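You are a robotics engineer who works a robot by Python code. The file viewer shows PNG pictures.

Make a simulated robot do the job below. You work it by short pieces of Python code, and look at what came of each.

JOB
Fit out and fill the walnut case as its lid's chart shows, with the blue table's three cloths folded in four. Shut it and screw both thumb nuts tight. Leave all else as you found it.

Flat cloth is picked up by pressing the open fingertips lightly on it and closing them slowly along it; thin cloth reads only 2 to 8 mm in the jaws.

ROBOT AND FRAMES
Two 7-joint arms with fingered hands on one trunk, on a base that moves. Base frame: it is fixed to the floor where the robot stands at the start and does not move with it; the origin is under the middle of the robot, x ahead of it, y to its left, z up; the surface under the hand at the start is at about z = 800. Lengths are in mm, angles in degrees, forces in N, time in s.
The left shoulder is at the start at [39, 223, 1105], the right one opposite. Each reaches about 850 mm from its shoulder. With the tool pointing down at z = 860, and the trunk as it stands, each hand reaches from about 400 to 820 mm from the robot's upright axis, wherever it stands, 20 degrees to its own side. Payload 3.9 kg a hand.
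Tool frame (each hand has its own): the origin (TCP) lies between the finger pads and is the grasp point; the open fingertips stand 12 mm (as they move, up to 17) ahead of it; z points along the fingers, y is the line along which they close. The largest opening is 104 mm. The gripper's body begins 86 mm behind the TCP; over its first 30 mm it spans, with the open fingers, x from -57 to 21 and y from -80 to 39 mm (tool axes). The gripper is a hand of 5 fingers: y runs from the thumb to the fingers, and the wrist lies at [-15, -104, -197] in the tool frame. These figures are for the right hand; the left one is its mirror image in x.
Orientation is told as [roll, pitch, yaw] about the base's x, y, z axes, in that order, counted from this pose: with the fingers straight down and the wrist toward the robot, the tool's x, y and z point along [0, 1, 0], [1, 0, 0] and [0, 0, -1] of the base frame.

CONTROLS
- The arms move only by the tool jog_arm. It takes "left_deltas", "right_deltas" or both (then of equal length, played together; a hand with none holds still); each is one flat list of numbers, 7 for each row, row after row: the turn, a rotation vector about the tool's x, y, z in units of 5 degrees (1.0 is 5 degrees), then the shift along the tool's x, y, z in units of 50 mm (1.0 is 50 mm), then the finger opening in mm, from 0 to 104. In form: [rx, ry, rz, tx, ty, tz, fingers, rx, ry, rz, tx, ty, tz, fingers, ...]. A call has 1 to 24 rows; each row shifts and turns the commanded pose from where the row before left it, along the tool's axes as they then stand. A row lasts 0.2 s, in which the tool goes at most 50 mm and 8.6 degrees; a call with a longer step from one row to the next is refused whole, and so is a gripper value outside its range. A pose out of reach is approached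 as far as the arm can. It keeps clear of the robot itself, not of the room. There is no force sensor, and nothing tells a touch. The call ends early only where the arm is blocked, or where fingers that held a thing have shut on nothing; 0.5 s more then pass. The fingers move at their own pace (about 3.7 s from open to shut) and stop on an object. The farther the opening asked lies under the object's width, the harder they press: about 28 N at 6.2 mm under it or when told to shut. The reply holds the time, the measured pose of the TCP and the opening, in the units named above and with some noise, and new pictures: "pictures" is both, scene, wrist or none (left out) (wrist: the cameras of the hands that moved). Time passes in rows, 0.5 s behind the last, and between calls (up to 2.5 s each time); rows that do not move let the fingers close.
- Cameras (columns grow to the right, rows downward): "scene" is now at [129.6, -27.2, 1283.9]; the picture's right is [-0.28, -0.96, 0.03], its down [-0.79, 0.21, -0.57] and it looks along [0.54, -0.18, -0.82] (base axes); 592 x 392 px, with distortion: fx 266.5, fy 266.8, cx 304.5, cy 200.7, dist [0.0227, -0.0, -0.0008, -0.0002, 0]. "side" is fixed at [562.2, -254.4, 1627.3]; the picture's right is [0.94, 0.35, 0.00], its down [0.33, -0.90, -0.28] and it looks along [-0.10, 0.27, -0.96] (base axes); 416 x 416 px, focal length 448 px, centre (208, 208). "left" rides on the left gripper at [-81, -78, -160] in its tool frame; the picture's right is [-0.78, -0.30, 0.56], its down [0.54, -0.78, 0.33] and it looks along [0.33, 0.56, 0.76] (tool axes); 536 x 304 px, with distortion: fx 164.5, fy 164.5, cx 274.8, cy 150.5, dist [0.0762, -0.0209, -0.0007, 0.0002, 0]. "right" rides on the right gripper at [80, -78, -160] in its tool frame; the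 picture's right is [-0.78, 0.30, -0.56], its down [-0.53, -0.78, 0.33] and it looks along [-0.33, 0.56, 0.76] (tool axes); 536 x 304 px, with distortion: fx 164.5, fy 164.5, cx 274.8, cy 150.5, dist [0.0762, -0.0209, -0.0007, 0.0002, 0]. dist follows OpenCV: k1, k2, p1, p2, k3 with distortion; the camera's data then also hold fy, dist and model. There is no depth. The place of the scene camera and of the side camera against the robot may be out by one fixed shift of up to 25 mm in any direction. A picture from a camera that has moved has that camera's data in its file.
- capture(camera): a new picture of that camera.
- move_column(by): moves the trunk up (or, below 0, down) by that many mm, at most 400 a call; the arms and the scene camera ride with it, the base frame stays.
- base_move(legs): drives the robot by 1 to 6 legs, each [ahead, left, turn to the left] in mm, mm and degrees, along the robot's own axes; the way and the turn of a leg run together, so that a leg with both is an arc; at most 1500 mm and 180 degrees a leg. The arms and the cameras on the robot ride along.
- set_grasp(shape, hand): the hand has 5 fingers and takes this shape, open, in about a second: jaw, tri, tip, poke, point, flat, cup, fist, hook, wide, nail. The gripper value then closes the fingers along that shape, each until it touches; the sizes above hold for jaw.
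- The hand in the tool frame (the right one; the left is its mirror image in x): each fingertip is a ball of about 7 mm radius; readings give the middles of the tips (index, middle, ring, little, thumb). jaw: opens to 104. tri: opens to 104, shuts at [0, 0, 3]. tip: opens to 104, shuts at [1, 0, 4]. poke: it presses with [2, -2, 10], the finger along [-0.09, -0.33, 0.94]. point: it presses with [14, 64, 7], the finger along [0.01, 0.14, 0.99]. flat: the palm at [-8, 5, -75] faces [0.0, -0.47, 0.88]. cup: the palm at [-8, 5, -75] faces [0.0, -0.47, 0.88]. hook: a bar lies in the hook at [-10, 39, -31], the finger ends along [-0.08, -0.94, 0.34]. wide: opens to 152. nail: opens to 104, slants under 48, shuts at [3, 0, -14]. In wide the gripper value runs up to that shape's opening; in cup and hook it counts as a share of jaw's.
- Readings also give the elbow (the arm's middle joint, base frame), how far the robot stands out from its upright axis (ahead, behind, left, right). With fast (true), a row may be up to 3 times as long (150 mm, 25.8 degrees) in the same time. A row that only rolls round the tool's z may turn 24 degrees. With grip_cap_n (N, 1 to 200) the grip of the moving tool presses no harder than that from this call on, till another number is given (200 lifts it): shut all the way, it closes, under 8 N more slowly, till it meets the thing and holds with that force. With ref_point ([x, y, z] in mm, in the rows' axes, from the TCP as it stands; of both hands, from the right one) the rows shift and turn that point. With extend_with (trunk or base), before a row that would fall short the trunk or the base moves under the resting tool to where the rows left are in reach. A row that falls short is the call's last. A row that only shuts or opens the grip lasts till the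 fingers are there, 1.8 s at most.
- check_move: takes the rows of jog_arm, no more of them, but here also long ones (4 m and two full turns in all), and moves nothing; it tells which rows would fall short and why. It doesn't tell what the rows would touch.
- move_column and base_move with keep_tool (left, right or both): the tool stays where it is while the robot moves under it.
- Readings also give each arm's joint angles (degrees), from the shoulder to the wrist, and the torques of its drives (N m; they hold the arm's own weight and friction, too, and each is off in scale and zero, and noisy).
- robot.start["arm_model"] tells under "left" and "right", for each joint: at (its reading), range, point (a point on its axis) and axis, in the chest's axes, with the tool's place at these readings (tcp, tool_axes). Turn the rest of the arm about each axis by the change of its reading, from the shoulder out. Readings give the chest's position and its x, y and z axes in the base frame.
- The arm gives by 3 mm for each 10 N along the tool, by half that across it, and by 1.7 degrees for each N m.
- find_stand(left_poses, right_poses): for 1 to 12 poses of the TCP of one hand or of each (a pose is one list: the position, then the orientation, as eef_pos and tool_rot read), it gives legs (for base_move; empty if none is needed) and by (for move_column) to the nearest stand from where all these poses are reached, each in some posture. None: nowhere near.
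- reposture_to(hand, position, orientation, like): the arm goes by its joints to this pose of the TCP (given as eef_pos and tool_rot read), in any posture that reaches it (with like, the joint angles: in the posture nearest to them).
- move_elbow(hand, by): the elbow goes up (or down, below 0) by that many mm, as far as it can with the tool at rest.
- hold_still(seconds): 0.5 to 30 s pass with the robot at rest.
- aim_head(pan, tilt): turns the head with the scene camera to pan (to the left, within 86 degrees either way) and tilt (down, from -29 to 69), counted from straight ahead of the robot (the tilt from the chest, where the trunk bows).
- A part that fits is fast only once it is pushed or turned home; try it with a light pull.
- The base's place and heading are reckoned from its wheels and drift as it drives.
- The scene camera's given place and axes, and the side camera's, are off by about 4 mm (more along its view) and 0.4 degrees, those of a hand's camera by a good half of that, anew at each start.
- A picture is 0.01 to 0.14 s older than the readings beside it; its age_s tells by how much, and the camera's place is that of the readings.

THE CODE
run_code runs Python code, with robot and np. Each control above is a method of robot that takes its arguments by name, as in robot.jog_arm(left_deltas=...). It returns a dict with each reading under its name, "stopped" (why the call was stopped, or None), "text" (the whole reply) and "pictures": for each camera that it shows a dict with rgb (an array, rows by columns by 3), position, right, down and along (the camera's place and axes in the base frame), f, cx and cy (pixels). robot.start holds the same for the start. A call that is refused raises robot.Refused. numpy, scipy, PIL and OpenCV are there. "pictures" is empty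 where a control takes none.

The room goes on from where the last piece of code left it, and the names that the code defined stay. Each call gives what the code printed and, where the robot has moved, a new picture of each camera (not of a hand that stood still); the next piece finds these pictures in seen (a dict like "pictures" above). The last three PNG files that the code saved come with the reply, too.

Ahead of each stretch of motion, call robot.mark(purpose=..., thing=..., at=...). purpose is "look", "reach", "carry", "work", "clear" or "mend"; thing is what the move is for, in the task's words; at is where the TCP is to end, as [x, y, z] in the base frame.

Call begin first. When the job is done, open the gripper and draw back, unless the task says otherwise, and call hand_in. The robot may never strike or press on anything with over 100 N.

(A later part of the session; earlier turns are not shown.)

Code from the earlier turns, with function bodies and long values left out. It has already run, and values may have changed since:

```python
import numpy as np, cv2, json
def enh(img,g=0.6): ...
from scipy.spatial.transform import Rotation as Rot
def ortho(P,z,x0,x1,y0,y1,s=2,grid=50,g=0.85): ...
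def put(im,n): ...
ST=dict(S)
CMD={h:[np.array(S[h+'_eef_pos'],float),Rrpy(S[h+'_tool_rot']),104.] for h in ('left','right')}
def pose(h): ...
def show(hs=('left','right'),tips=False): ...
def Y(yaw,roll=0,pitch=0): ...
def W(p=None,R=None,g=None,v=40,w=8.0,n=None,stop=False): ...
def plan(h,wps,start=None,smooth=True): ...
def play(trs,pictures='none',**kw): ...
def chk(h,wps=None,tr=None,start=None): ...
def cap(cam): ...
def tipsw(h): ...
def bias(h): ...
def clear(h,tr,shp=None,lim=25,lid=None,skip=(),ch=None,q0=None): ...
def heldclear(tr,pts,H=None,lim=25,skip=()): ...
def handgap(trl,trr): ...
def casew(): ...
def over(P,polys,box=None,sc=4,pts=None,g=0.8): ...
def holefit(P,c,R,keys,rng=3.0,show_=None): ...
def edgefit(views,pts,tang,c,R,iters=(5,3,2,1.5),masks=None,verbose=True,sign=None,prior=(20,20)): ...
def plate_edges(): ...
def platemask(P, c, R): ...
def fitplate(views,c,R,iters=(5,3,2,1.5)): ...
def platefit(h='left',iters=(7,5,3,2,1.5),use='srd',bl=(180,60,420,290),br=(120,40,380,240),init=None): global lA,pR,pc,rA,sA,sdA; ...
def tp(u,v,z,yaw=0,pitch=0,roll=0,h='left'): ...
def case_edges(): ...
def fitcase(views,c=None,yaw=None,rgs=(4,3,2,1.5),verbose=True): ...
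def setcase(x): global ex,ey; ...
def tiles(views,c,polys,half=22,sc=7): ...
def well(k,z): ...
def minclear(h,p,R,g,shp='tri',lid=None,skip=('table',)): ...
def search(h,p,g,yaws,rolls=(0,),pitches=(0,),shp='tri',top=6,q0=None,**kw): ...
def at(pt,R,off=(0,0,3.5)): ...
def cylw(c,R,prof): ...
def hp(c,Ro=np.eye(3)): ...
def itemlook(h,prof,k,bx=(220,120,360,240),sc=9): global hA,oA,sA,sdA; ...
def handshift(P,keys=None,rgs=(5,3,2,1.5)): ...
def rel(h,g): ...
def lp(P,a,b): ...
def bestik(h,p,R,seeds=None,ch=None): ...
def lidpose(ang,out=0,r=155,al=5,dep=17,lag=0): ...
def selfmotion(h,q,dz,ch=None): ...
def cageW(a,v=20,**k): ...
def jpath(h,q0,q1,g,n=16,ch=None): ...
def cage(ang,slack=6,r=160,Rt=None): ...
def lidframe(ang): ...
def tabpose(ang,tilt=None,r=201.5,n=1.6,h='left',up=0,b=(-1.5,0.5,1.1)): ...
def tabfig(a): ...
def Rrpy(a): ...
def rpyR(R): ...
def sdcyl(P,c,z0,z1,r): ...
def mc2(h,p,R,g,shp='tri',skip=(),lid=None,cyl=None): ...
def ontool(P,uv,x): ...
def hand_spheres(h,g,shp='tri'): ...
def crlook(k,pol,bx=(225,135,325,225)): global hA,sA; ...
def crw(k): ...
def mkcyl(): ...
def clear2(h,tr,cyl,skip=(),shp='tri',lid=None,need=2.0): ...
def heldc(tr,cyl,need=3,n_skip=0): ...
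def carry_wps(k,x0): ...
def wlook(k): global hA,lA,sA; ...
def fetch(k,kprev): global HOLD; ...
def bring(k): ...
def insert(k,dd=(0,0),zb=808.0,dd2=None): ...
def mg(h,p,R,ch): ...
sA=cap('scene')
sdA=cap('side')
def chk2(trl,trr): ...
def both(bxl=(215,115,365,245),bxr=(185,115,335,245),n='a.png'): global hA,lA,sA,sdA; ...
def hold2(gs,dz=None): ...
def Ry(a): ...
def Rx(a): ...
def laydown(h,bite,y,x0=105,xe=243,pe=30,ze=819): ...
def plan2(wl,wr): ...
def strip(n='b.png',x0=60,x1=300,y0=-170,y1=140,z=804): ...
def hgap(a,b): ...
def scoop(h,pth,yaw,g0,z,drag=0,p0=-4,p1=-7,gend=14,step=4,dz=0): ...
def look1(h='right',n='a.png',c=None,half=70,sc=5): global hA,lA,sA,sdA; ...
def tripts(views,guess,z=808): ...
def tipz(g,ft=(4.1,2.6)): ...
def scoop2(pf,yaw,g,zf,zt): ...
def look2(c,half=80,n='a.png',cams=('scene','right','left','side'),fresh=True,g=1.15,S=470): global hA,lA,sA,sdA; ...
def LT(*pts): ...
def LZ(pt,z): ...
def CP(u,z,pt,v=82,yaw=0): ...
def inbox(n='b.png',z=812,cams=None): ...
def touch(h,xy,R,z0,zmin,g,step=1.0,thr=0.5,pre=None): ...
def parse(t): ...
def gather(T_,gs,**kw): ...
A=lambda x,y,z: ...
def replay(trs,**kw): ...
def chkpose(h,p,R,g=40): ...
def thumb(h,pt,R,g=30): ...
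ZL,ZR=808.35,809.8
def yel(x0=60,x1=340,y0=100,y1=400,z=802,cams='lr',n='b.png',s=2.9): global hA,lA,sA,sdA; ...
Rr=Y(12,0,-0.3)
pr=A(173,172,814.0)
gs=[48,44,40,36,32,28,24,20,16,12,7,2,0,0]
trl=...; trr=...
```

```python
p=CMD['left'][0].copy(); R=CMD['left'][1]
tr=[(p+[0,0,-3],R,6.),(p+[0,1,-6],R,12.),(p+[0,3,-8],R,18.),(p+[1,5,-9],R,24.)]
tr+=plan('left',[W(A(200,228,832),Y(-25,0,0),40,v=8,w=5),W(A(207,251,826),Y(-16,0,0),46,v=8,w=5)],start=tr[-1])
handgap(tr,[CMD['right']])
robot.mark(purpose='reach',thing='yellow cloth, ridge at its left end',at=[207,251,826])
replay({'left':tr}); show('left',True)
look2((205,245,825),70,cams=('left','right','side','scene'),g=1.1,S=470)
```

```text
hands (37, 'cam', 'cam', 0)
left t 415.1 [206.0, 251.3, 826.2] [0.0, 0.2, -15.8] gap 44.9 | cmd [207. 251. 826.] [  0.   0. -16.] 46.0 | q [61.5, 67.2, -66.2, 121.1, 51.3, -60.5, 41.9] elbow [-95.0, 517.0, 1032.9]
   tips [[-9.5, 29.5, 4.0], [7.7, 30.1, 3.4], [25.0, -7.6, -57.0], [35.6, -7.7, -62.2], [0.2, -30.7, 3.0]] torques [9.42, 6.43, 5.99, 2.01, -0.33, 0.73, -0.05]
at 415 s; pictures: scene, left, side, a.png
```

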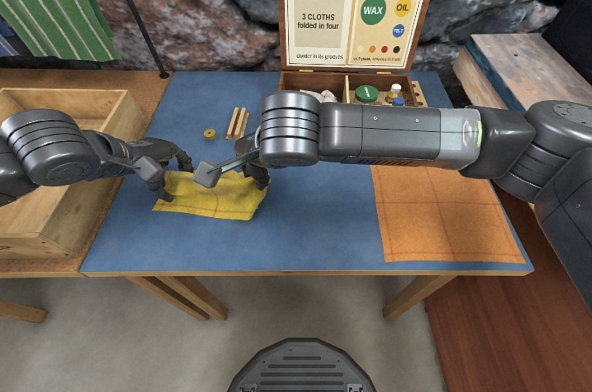

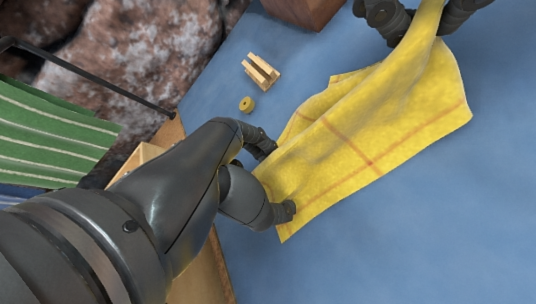

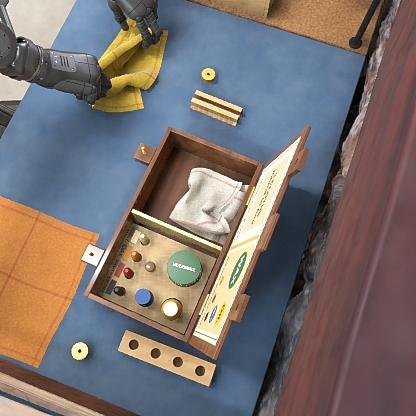

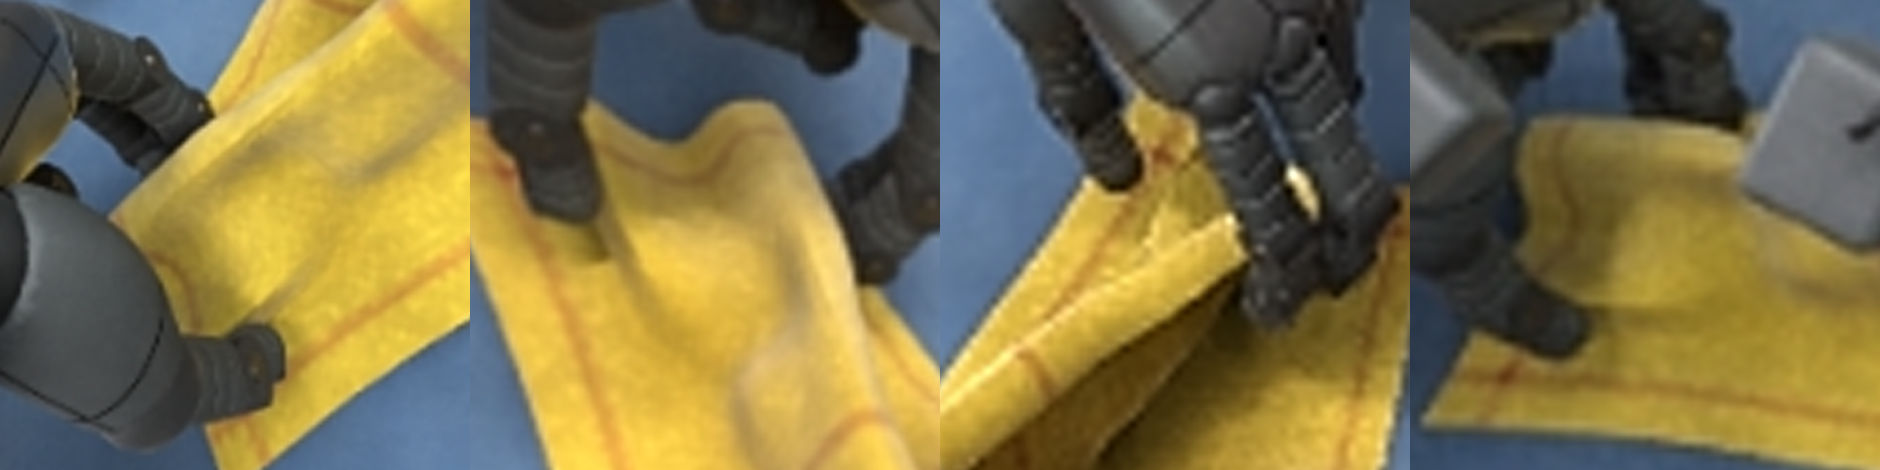

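```python
Rl=Y(-16,0,0)
gs=[42,38,34,30,26,22,18,14,9,4,0,0]
tr=[(A(207+min(13,(46-g)*0.42),251+1.0,826-min(2,i)),Rl,float(g)) for i,g in enumerate(gs)]
replay({'left':tr},grip_cap_n=9); show('left',True)
f=ST['left_fingertips']; held_=(f[0][1]+f[1][1])/2-f[4][1]; print(held_)
if held_>11:
    trl,trr=plan2([W(A(214,252,845),Y(-16,0,0),0,v=8),W(A(200,250,900),Y(-17,0,0),0,v=16),W(A(180,205,960),Y(-18,0,0),0,v=20),W(A(150,150,978),Y(-18,0,0),0,v=20)],
                  [W(A(188,76,864),Y(30,0,0),0,v=8),W(A(190,70,900),Y(24,0,0),0,v=16),W(A(178,22,960),Y(19,0,0),0,v=20),W(A(150,-33,976),Y(18,0,0),0,v=20)])
    handgap(trl,trr); print(chk('left',tr=trl)[:40],chk('right',tr=trr)[:40])
    robot.mark(purpose='work',thing='yellow cloth, first fold',at=[150,-33,976])
    replay({'left':trl,'right':trr}); show(tips=True)
    look2((150,58,900),150,cams=('scene','left','right'),g=1.1,S=620)
```

```text
left t 418.5 [218.5, 252.6, 824.2] [0.0, 0.2, -15.9] gap 10.4 | cmd [220. 252. 824.] [  0.   0. -16.] 0.0 | q [62.0, 65.6, -66.1, 118.3, 52.0, -60.2, 40.2] elbow [-88.0, 513.0, 1029.0]
   tips [[-7.9, 10.0, 2.0], [9.4, 8.8, 2.2], [24.9, -6.7, -65.3], [36.8, -5.7, -69.8], [-1.4, -4.1, 0.2]] torques [10.33, 5.78, 6.35, 1.89, -0.36, 0.63, 0.01]
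13.5
hands (24, 'cam', 'cam', 12)
every row is in reach
left fingertips at every row is in reach
right fingertips a
left t 422.0 [148.6, 149.8, 978.0] [-0.1, -0.2, -17.7] gap 10.4 | cmd [150. 150. 978.] [  0.   0. -18.] 0.0 | q [84.4, 53.5, -61.0, 134.6, 66.7, -90.0, 57.8] elbow [-12.0, 475.0, 1075.0]
   tips [[-7.9, 10.0, 2.0], [9.4, 8.8, 2.2], [25.0, -4.0, -65.7], [36.6, -6.1, -70.7], [-1.4, -4.1, 0.2]] torques [11.49, 1.95, 5.71, -0.56, -0.48, 0.54, 0.01]
right t 422.0 [150.3, -33.2, 975.8] [0.1, -0.1, 18.0] gap 11.1 | cmd [150. -33. 976.] [ 0.  0. 18.] 0.0 | q [92.5, 30.3, -72.5, 127.2, 60.9, -94.9, 72.9] elbow [71.0, -374.0, 1097.0]
   tips [[7.8, 8.3, 3.5], [-8.8, 9.2, 2.2], [-24.8, -3.8, -64.3], [-36.5, -6.1, -71.0], [0.7, -5.9, -0.2]] torques [12.39, -0.2, 7.63, -0.8, -0.41, 0.12, -0.06]
at 423 s; pictures: scene, right, left, side, a.png
```

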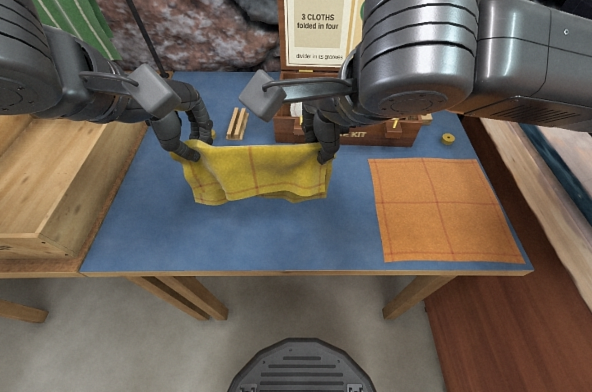

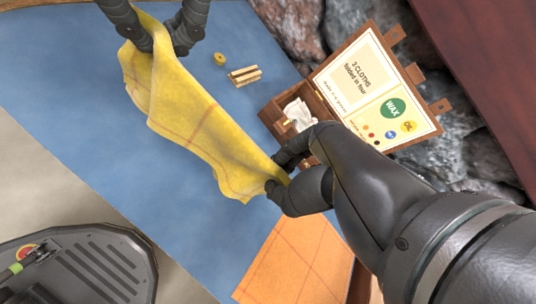

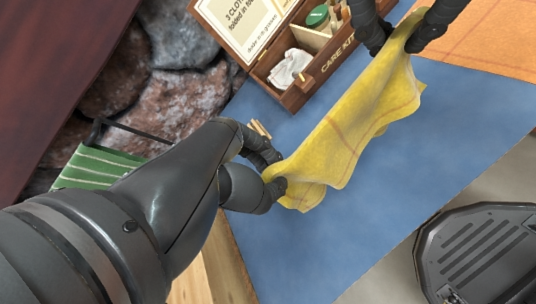

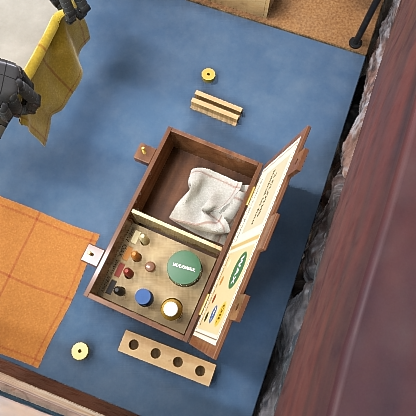

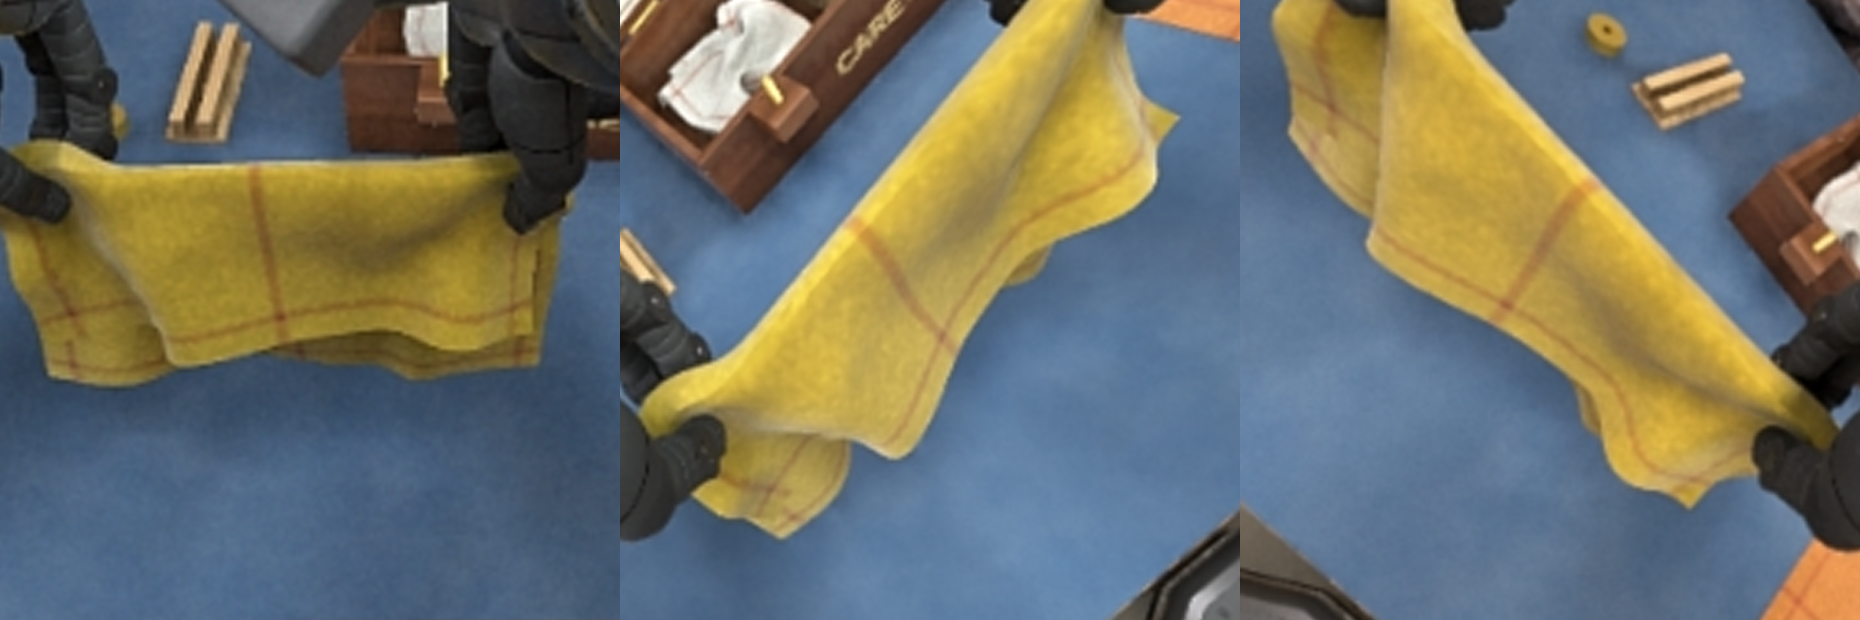

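```python
def lay(h,y,path):
    R_=CMD[h][1]; return [W(A(x,y,z),Ry(pt)@R_,0,v=v) for x,z,pt,v in path]
path=[(108,962,3,18),(112,944,6,14),(135,927,10,16),(180,887,18,18),(225,848,26,18),(262,823,30,14)]
trl,trr=plan2(lay('left',151,path),lay('right',-34,path))
handgap(trl,trr); clear('left',trl,skip=('table',)); clear('right',trr,skip=('table',)); print(chk('left',tr=trl)[:200],chk('right',tr=trr)[:200])
ok='every row' in chk('left',tr=trl) and 'every row' in chk('right',tr=trr) and min(hgap(a,b)[0] for a,b in zip(trl,trr))>10 and min(mc2('right',*t,cyl={})[0][0] for t in trr)>5
if ok:
    robot.mark(purpose='work',thing='yellow cloth, lay the first fold down',at=[262,-34,823])
    replay({'left':trl,'right':trr}); show(tips=True)
    yel(70,310,-90,210,804,'sl',s=2.9); look2((200,58,810),150,cams=('scene','left','right'),g=1.1,S=620,fresh=False)
```

```text
hands (24, 'cam', 'cam', 0)
ik err 0.0 margin 4 end q [ 83.  36. -83.  82.  84. -77.  30.] {}
ik err 0.0 margin 12 end q [ 90.  20. -93.  75.  88. -72.  40.] {'front': (7.7, 'curled', 16), 'studL': (-8.7, 'finger', 16)}
every row is in reach
left fingertips at the last pose, as now bent (base frame): [[266.0, 141.0, 818.0], [270.0, 157.0, 816.0], [297.0, 177.0, 878.0], [301.0, 189.0, 882.0], [257.0, 152.0, 825.0]] every row is in reach
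right fingertips at the last pose, as now bent (base frame): [[265.0, -24.0, 817.0], [271.0, -40.0, 816.0], [297.0, -59.0, 877.0], [302.0, -71.0, 882.0], [256.0, -35.0, 826.0]]
at 423 s; pictures: scene, side
```

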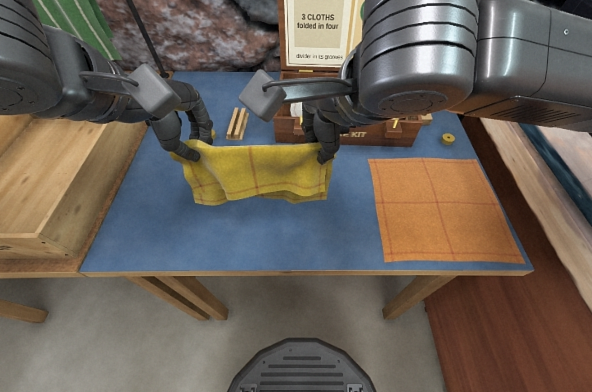

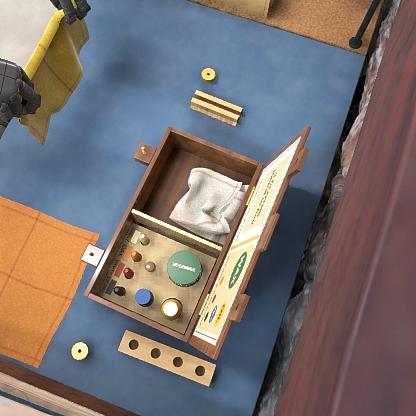

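```python
try:
    print(fitcase([cap('side'),cap('scene')]))
except Exception as e: print('fit',e)
path=[(116,962,3,18),(114,944,6,14),(135,927,10,16),(178,888,18,18),(221,849,26,18),(256,823,30,14)]
wl=lay('left',235,path); wr=lay('right',50,path); wl[0]['p']=A(122,228,972); wr[0]['p']=A(122,43,970)
trl,trr=plan2(wl,wr)
handgap(trl,trr); clear('left',trl,skip=('table',)); clear('right',trr,skip=('table',))
ok='every row' in chk('left',tr=trl) and 'every row' in chk('right',tr=trr) and min(hgap(a,b)[0] for a,b in zip(trl,trr))>10 and min(mc2('right',*t,cyl={})[0][0] for t in trr)>8
print(ok)
if ok:
    robot.mark(purpose='work',thing='yellow cloth, lay the first fold down',at=[256,50,823])
    replay({'left':trl,'right':trr}); show(tips=True)
    yel(70,310,-10,290,804,'sl',s=2.9); look2((200,142,810),150,cams=('scene','left','right'),g=1.1,S=620,fresh=False)
```

```text
case [444.73, -111.6, -3.35] [89, 19] px 0.29
[ 444.7 -111.6   -3.3]
hands (24, 'cam', 'cam', 0)
ik err 0.0 margin 7 end q [ 79.  46. -76.  83.  84. -80.  20.] {}
ik err 0.0 margin 17 end q [ 91.   8. -95.  68.  88. -71.  45.] {'front': (18.3, 'curled', 19), 'studL': (-11.1, 'palm', 19)}
False
at 423 s; pictures: scene, side
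```

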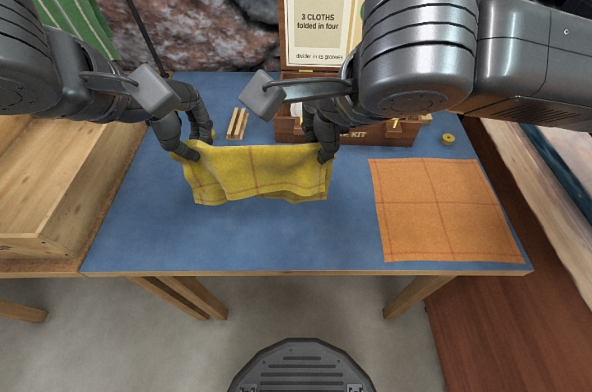

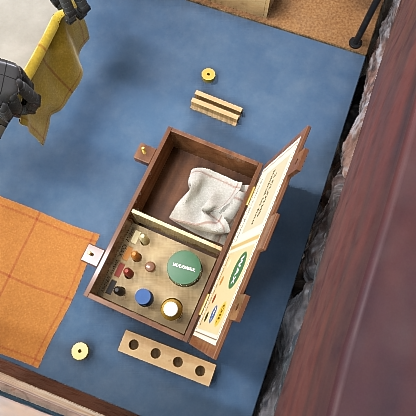

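```python
path=[(116,962,3,18),(112,944,6,14),(132,927,10,16),(174,888,17,18),(216,849,23,18),(250,823,27,14)]
wl=lay('left',275,path); wr=lay('right',90,path); wl[0]['p']=A(122,266,972); wr[0]['p']=A(122,81,970)
trl,trr=plan2(wl,wr)
handgap(trl,trr); clear('left',trl,skip=('table',)); clear('right',trr,skip=('table',))
ok='every row' in chk('left',tr=trl) and 'every row' in chk('right',tr=trr) and min(hgap(a,b)[0] for a,b in zip(trl,trr))>10 and min(mc2('right',*t,cyl={})[0][0] for t in trr)>8
print(ok)
if ok:
    robot.mark(purpose='work',thing='yellow cloth, lay the first fold down',at=[250,90,823])
    replay({'left':trl,'right':trr}); show(tips=True)
    yel(70,310,30,330,804,'sl',s=2.9); look2((200,182,810),150,cams=('scene','left','right'),g=1.1,S=620,fresh=False)
```

```text
hands (24, 'cam', 'cam', 0)
ik err 0.0 margin 8 end q [ 78.  52. -75.  86.  84. -77.  17.] {}
ik err 0.0 margin 17 end q [ 90.   3. -94.  67.  84. -70.  50.] {}
True
left t 427.7 [248.6, 275.2, 823.4] [-9.0, 25.4, -19.9] gap 10.4 | cmd [250. 275. 823.] [ -8.9  25.6 -20. ] 0.0 | q [72.6, 51.4, -66.7, 87.2, 79.9, -80.8, 17.1] elbow [-15.0, 466.0, 1028.0]
   tips [[-7.9, 10.0, 2.0], [9.4, 8.8, 2.2], [25.0, -4.0, -65.7], [36.6, -6.1, -70.7], [-1.4, -4.1, 0.2]] torques [13.89, 4.43, 6.63, 1.97, -0.02, 0.47, 0.05]
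right t 427.7 [249.7, 90.2, 822.8] [9.2, 25.4, 19.9] gap 11.1 | cmd [250.  90. 823.] [ 8.9 25.6 20. ] 0.0 | q [82.6, 2.8, -81.2, 67.8, 71.9, -78.6, 48.6] elbow [100.0, -221.0, 1035.0]
   tips [[7.8, 8.3, 3.5], [-8.8, 9.2, 2.2], [-24.8, -3.8, -64.3], [-36.5, -6.1, -71.0], [1.0, -6.5, -0.2]] torques [16.53, -0.87, 7.62, 2.03, 0.03, 0.3, -0.02]
at 428 s; pictures: scene, right, left, side, b.png, a.png
```

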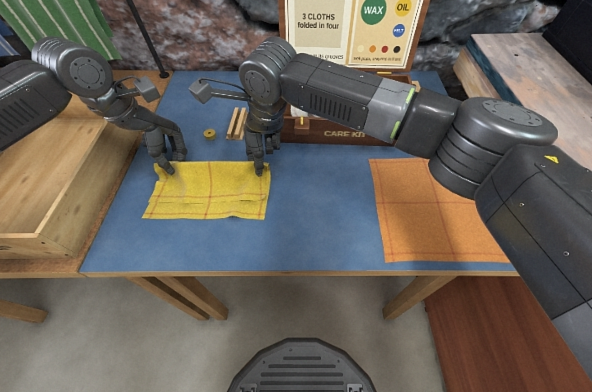

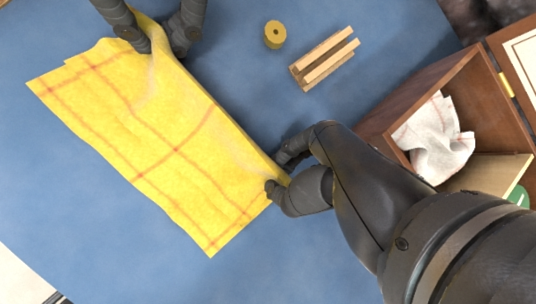

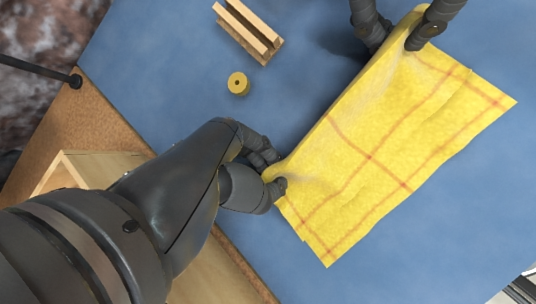

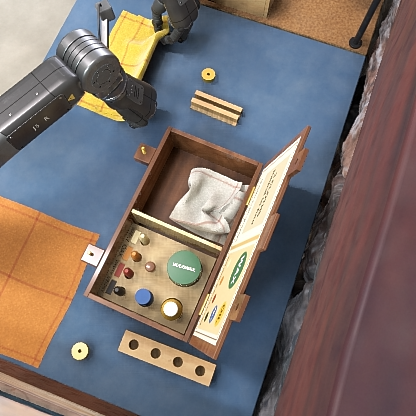

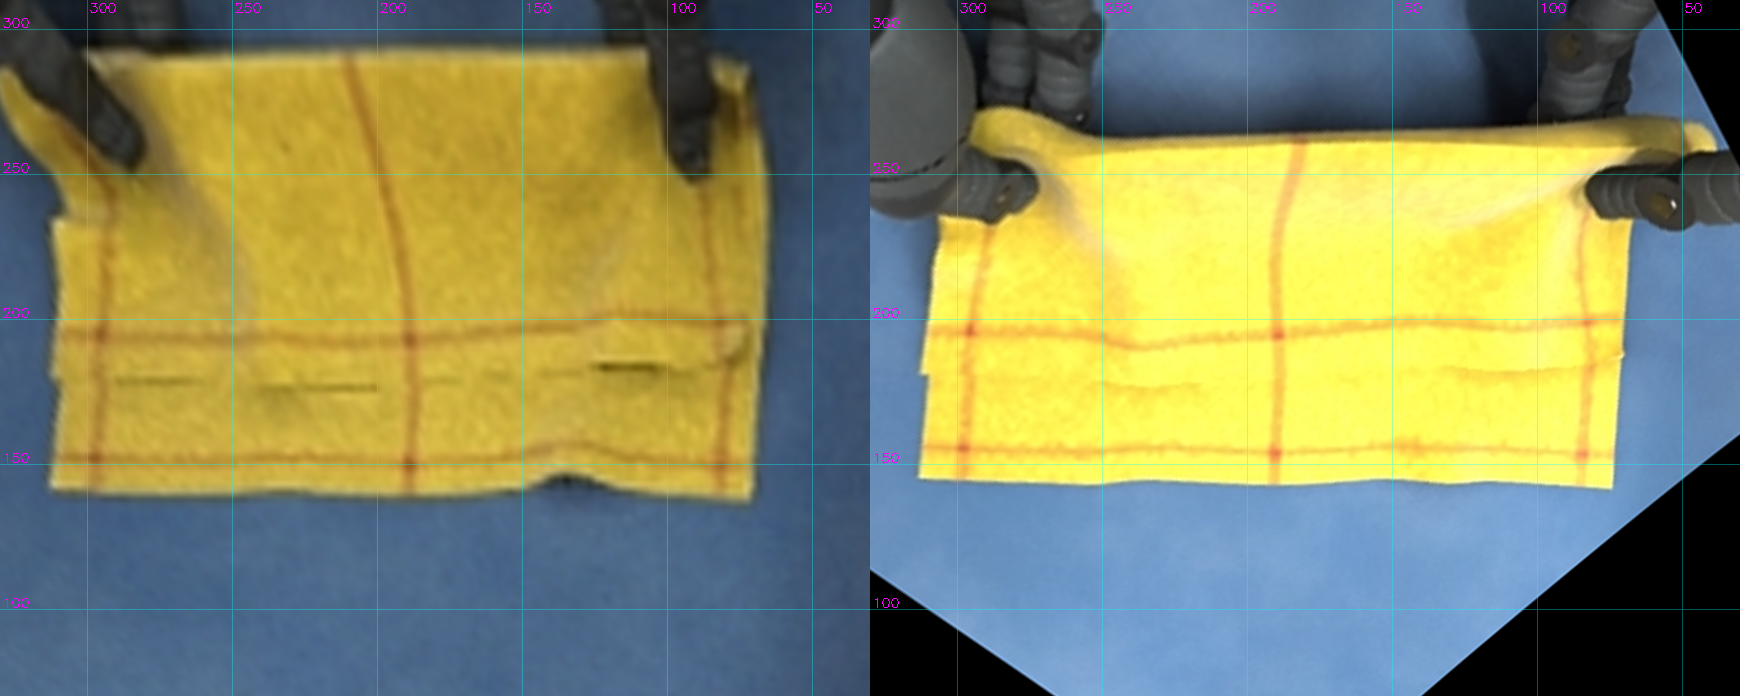

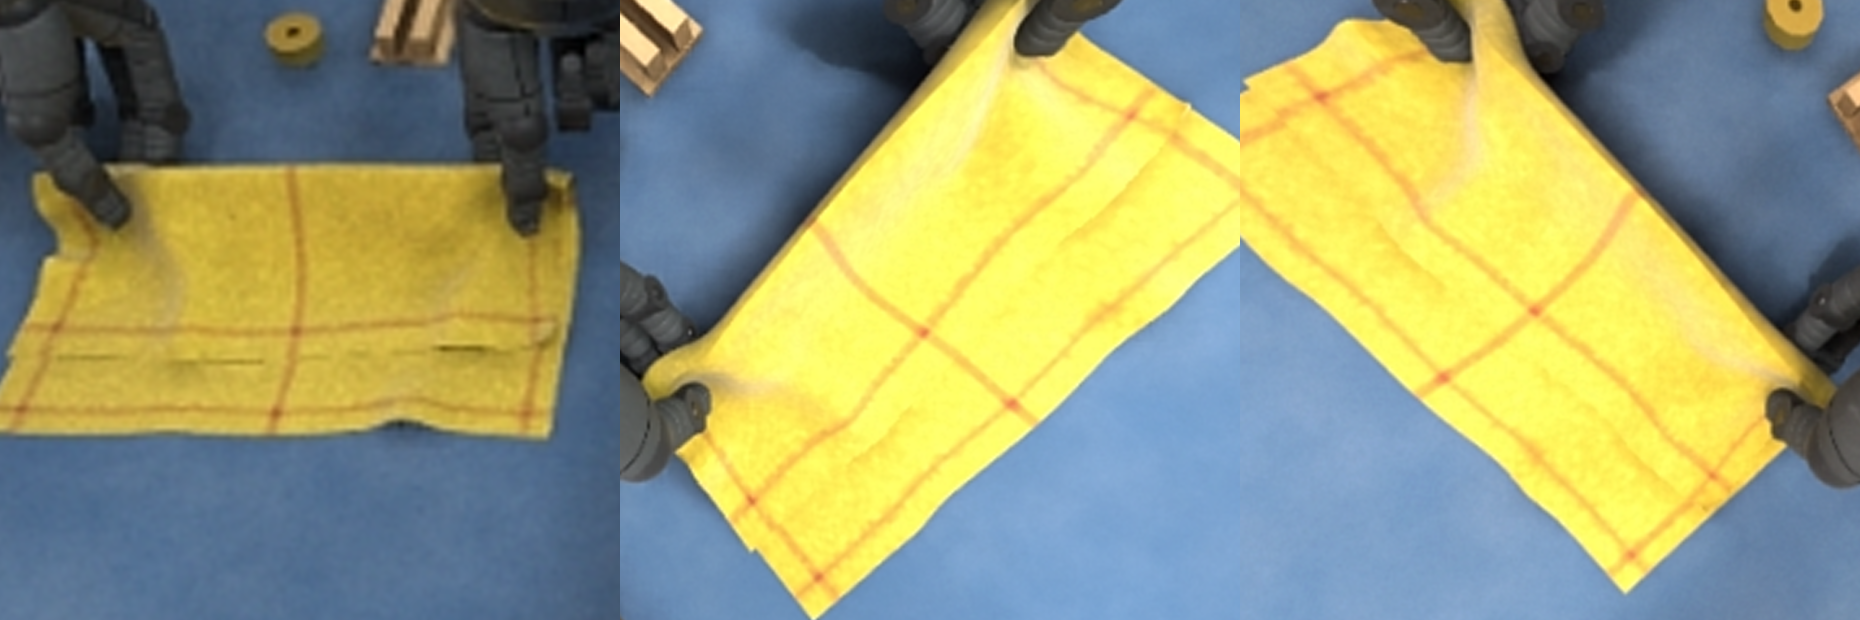

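```python
Rl=Y(-18,0,-12); Rr=Y(18,0,-12)
pl=thumb('left',(191,278,ZL+1.15),Rl); pr=thumb('right',(194,100,ZR+1.15),Rr)
trs={}
for k,pe,Re in (('left',pl,Rl),('right',pr,Rr)):
    p,R,_=CMD[k]
    t=[(p+[dx,0,dz],R,float(g)) for dx,dz,g in ((2,-2,6),(5,-3,12),(9,-3,17),(14,-1,21),(19,4,24),(23,13,26))]
    mid=Rot.from_matrix([R,Re]).mean().as_matrix()
    t+=plan(k,[W(p+[20,0,40],mid,30,n=2.5),W(pe+[15,0,32],Re,30,n=3),W(pe+[0,0,5],Re,30,n=3)],start=t[-1]); trs[k]=t
handgap(trs['left'],trs['right']); clear('left',trs['left'],skip=('table',)); clear('right',trs['right'],skip=('table',))
if min(mc2('right',*t,cyl={})[0][0] for t in trs['right'])>6 and min(hgap(a,b)[0] for a,b in zip(trs['left'],trs['right']))>10:
    robot.mark(purpose='reach',thing='yellow cloth, edge of its top layer',at=[float(x) for x in pr])
    replay(trs); show(); print(tipsw('left')[4],tipsw('right')[4]); yel(100,330,30,330,804,'lr',s=2.9); look2((215,190,810),150,cams=('scene','side'),g=1.1,S=800,fresh=False)
```

```text
hands (26, 'cam', 'cam', 0)
ik err 0.0 margin 21 end q [ 53.  75. -65. 123.  39. -42.  46.] {}
ik err 0.0 margin 24 end q [  86.    8. -101.  104.   28.  -76.   91.] {'front': (11.1, 'curled', 4), 'lwall': (11.1, 'curled', 4), 'studL': (23.8, 'palm', 3)}
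left t 431.3 [210.4, 270.8, 822.5] [0.0, -11.9, -18.1] gap 30.2 | cmd [211.7 271.3 822. ] [  0. -12. -18.] 30.0 | q [52.7, 75.1, -64.4, 123.5, 39.0, -42.3, 46.1] elbow [-138.0, 534.0, 1043.0]
right t 431.3 [214.9, 106.8, 824.0] [0.3, -11.9, 18.1] gap 30.4 | cmd [214.7 106.7 823.4] [  0. -12.  18.] 30.0 | q [81.4, 9.0, -95.7, 103.9, 25.5, -78.0, 85.4] elbow [95.0, -256.0, 1023.0]
[189.9 278.8 814.6] [193.7  99.8 816.4]
at 431 s; pictures: scene, right, left, side, b.png, a.png
```

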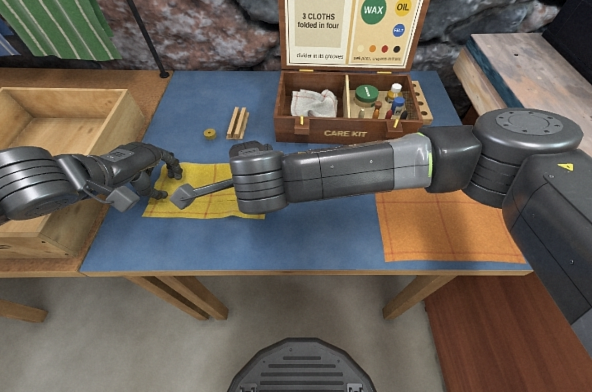

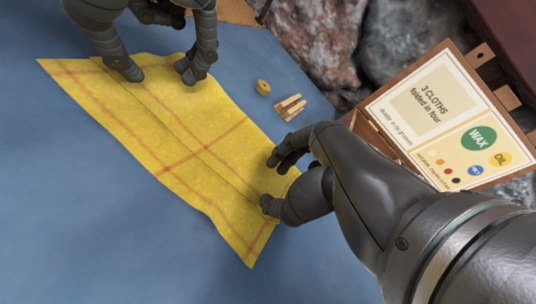

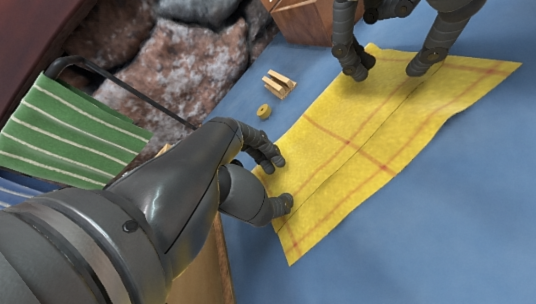

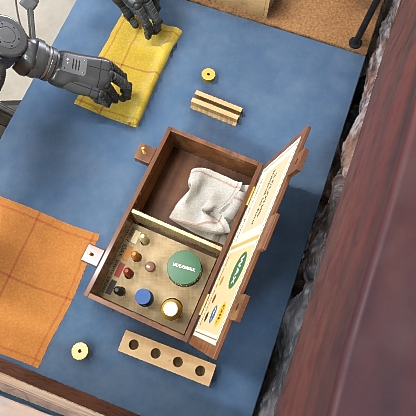

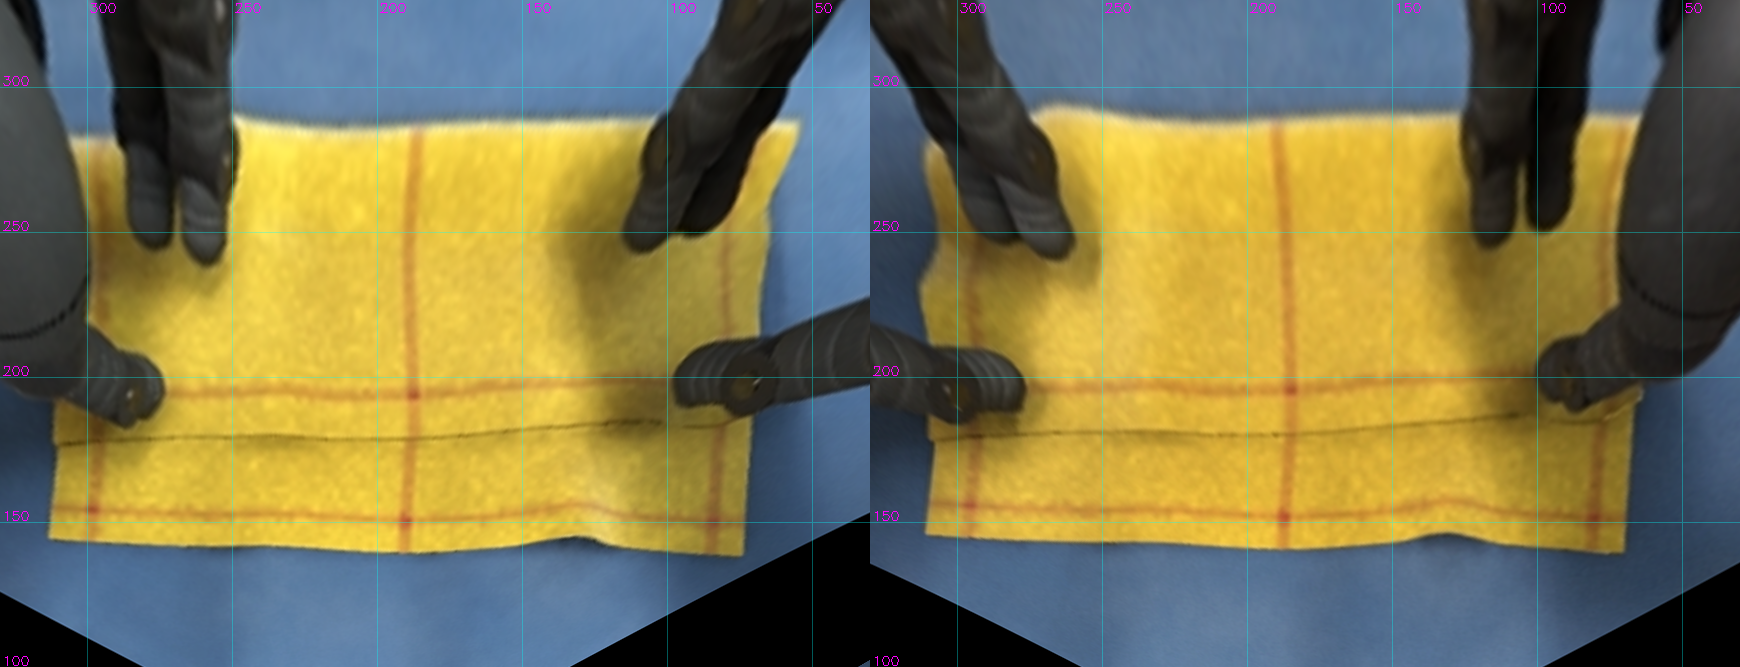

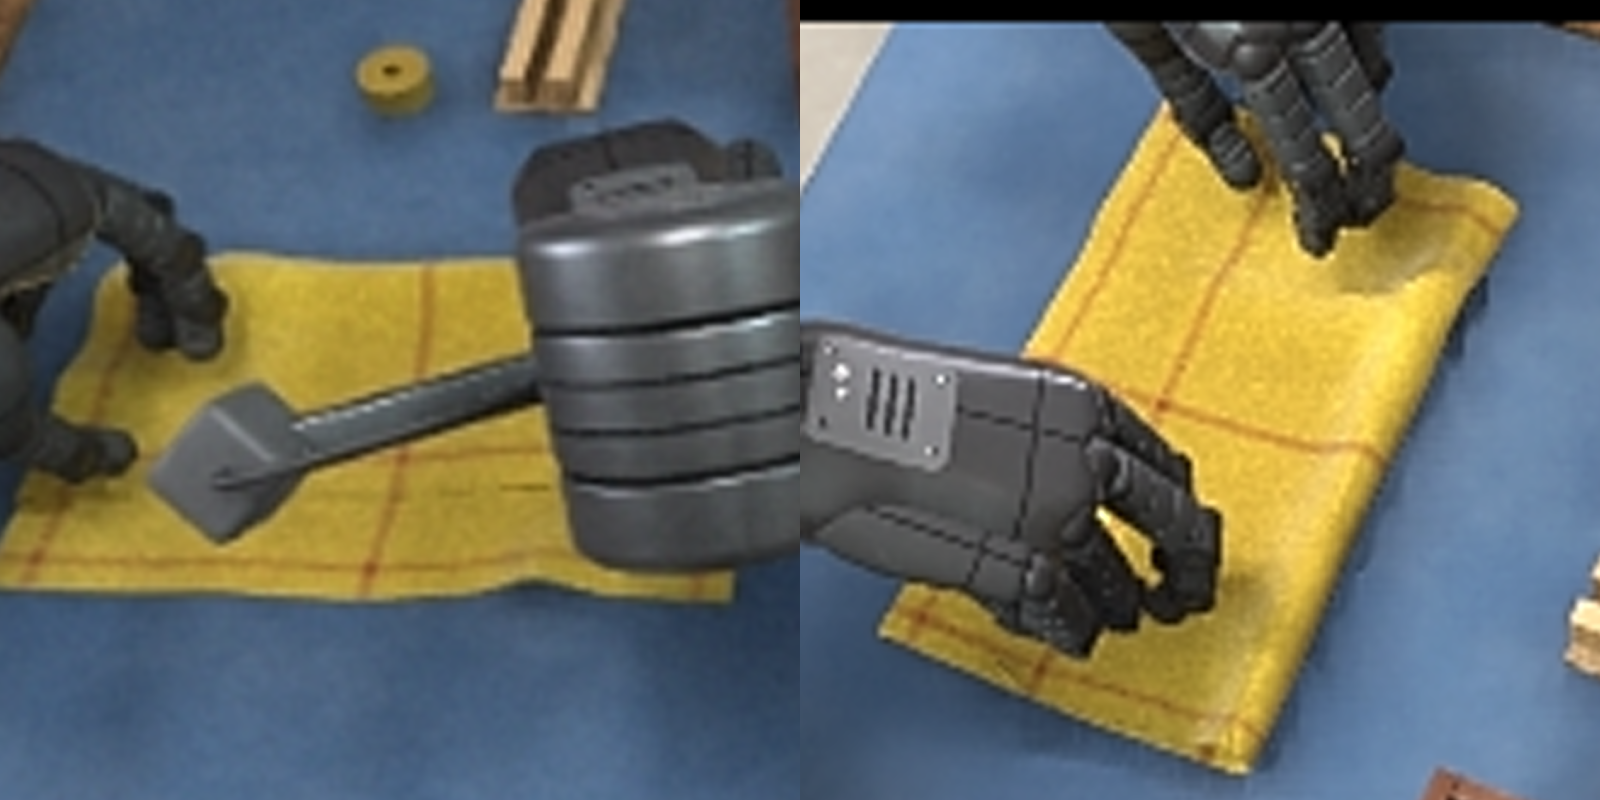

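```python
show(tips=True); print(pl,pr)
yel(40,340,30,350,802,'lrs',n='b.png',s=1.9)
put(np.hstack([cv2.resize(enh(sA['rgb'],1.1),None,fx=1.6,fy=1.6),cv2.resize(sdA['rgb'],(627,627))]),'a.png')
```

```text
left t 431.3 [210.4, 270.8, 822.5] [0.0, -11.9, -18.1] gap 30.2 | cmd [211.7 271.3 822. ] [  0. -12. -18.] 30.0 | q [52.7, 75.1, -64.4, 123.5, 39.0, -42.3, 46.1] elbow [-138.0, 534.0, 1043.0]
   tips [[-7.9, 21.4, 3.4], [7.9, 22.1, 4.4], [24.9, -6.8, -54.7], [35.7, -7.7, -61.5], [1.2, -23.1, 3.2]] torques [8.58, 7.33, 6.2, 1.99, -0.39, 0.68, 0.02]
right t 431.3 [214.9, 106.8, 824.0] [0.3, -11.9, 18.1] gap 30.4 | cmd [214.7 106.7 823.4] [  0. -12.  18.] 30.0 | q [81.4, 9.0, -95.7, 103.9, 25.5, -78.0, 85.4] elbow [95.0, -256.0, 1023.0]
   tips [[8.4, 21.6, 4.1], [-7.9, 22.0, 2.6], [-25.5, -7.4, -54.9], [-37.1, -8.6, -62.4], [-0.1, -23.4, 2.8]] torques [12.96, -1.42, 8.45, 1.59, -0.67, 0.15, -0.07]
[211.7 271.3 817. ] [214.7 106.7 818.4]
at 431 s; pictures: b.png, a.png
```

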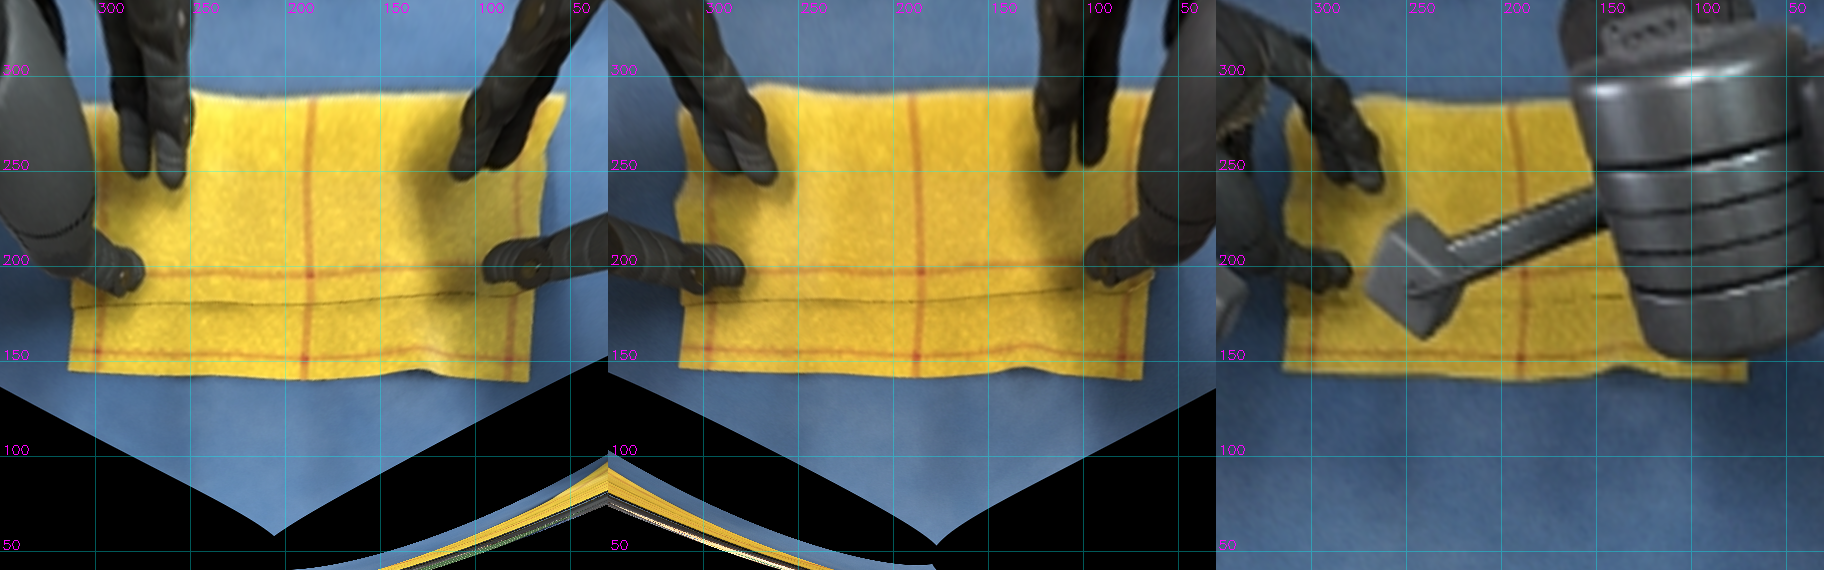

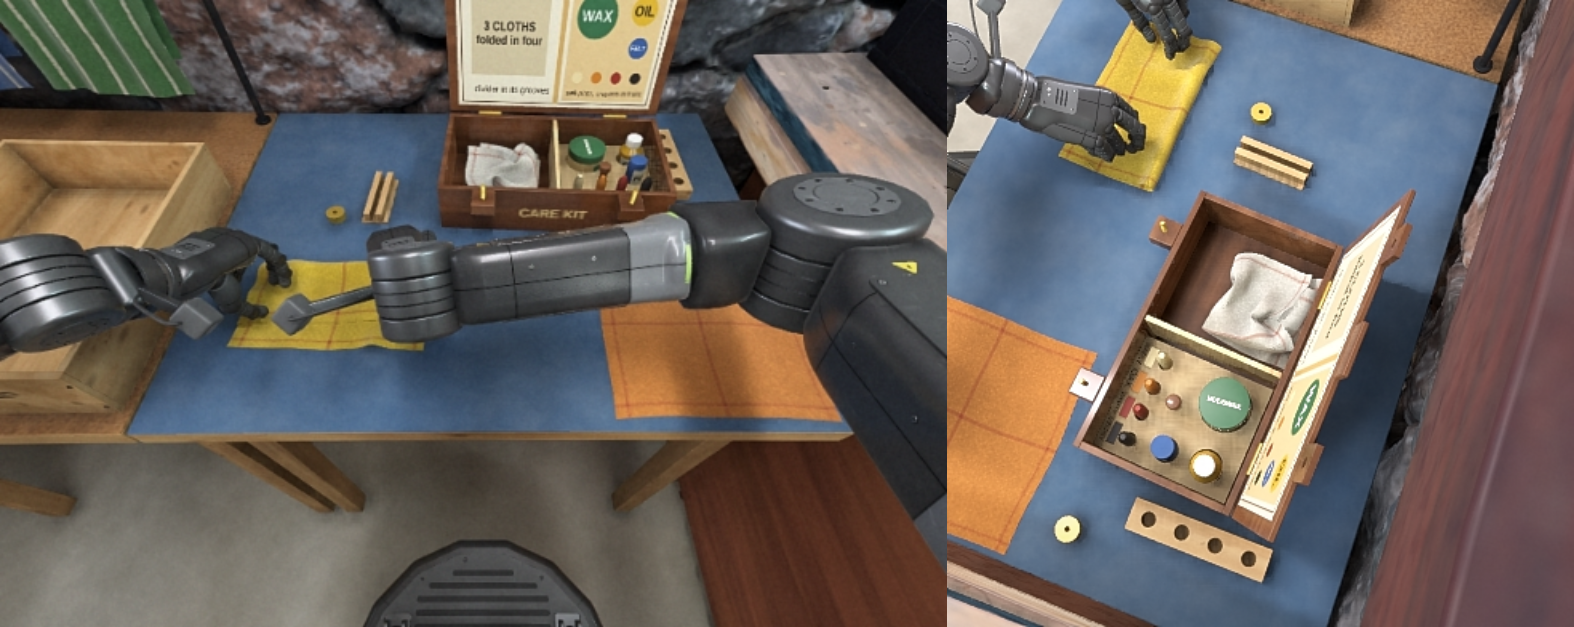

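```python
robot.mark(purpose='work',thing='yellow cloth: draw the top layer even with the bottom edge',at=[176,271,816])
wl=[W(pl+[0,0,-1.3],Rl,30,v=4,stop=True)]; wr=[W(pr+[0,0,-1.3],Rr,30,v=4,stop=True)]
tl,tr=plan2(wl,wr); r=play({'left':tl,'right':tr})
for h in ('left','right'): print(h,pose(h)[0]-CMD[h][0],tipsw(h)[[0,1,4]].round(1).tolist())
wl=[W(pl+[-20,0,-1.3],Rl,30,v=6)]; wr=[W(pr+[-24,0,-1.3],Rr,30,v=6)]
tl,tr=plan2(wl,wr); r=play({'left':tl,'right':tr})
for h in ('left','right'): print(h,pose(h)[0]-CMD[h][0],tipsw(h)[[0,1,4]].round(1).tolist())
yel(80,320,30,350,802,'lr',n='b.png',s=2.8)
```

```text
left [-2.1  0.3  1. ] [[227.7, 257.4, 817.7], [233.5, 272.1, 816.9], [189.3, 278.9, 808.9]]
right [-0.5  0.3  1.5] [[232.5, 121.8, 819.0], [237.6, 106.4, 820.5], [193.0, 100.0, 811.1]]
left [-1.4 -0.2  1.1] [[208.4, 256.9, 817.8], [214.2, 271.6, 817.0], [169.6, 277.7, 809.5]]
right [0.  0.3 1.2] [[209.0, 121.8, 818.8], [214.1, 106.4, 820.3], [170.6, 102.0, 811.2]]
at 435 s; pictures: scene, right, left, side, b.png
```

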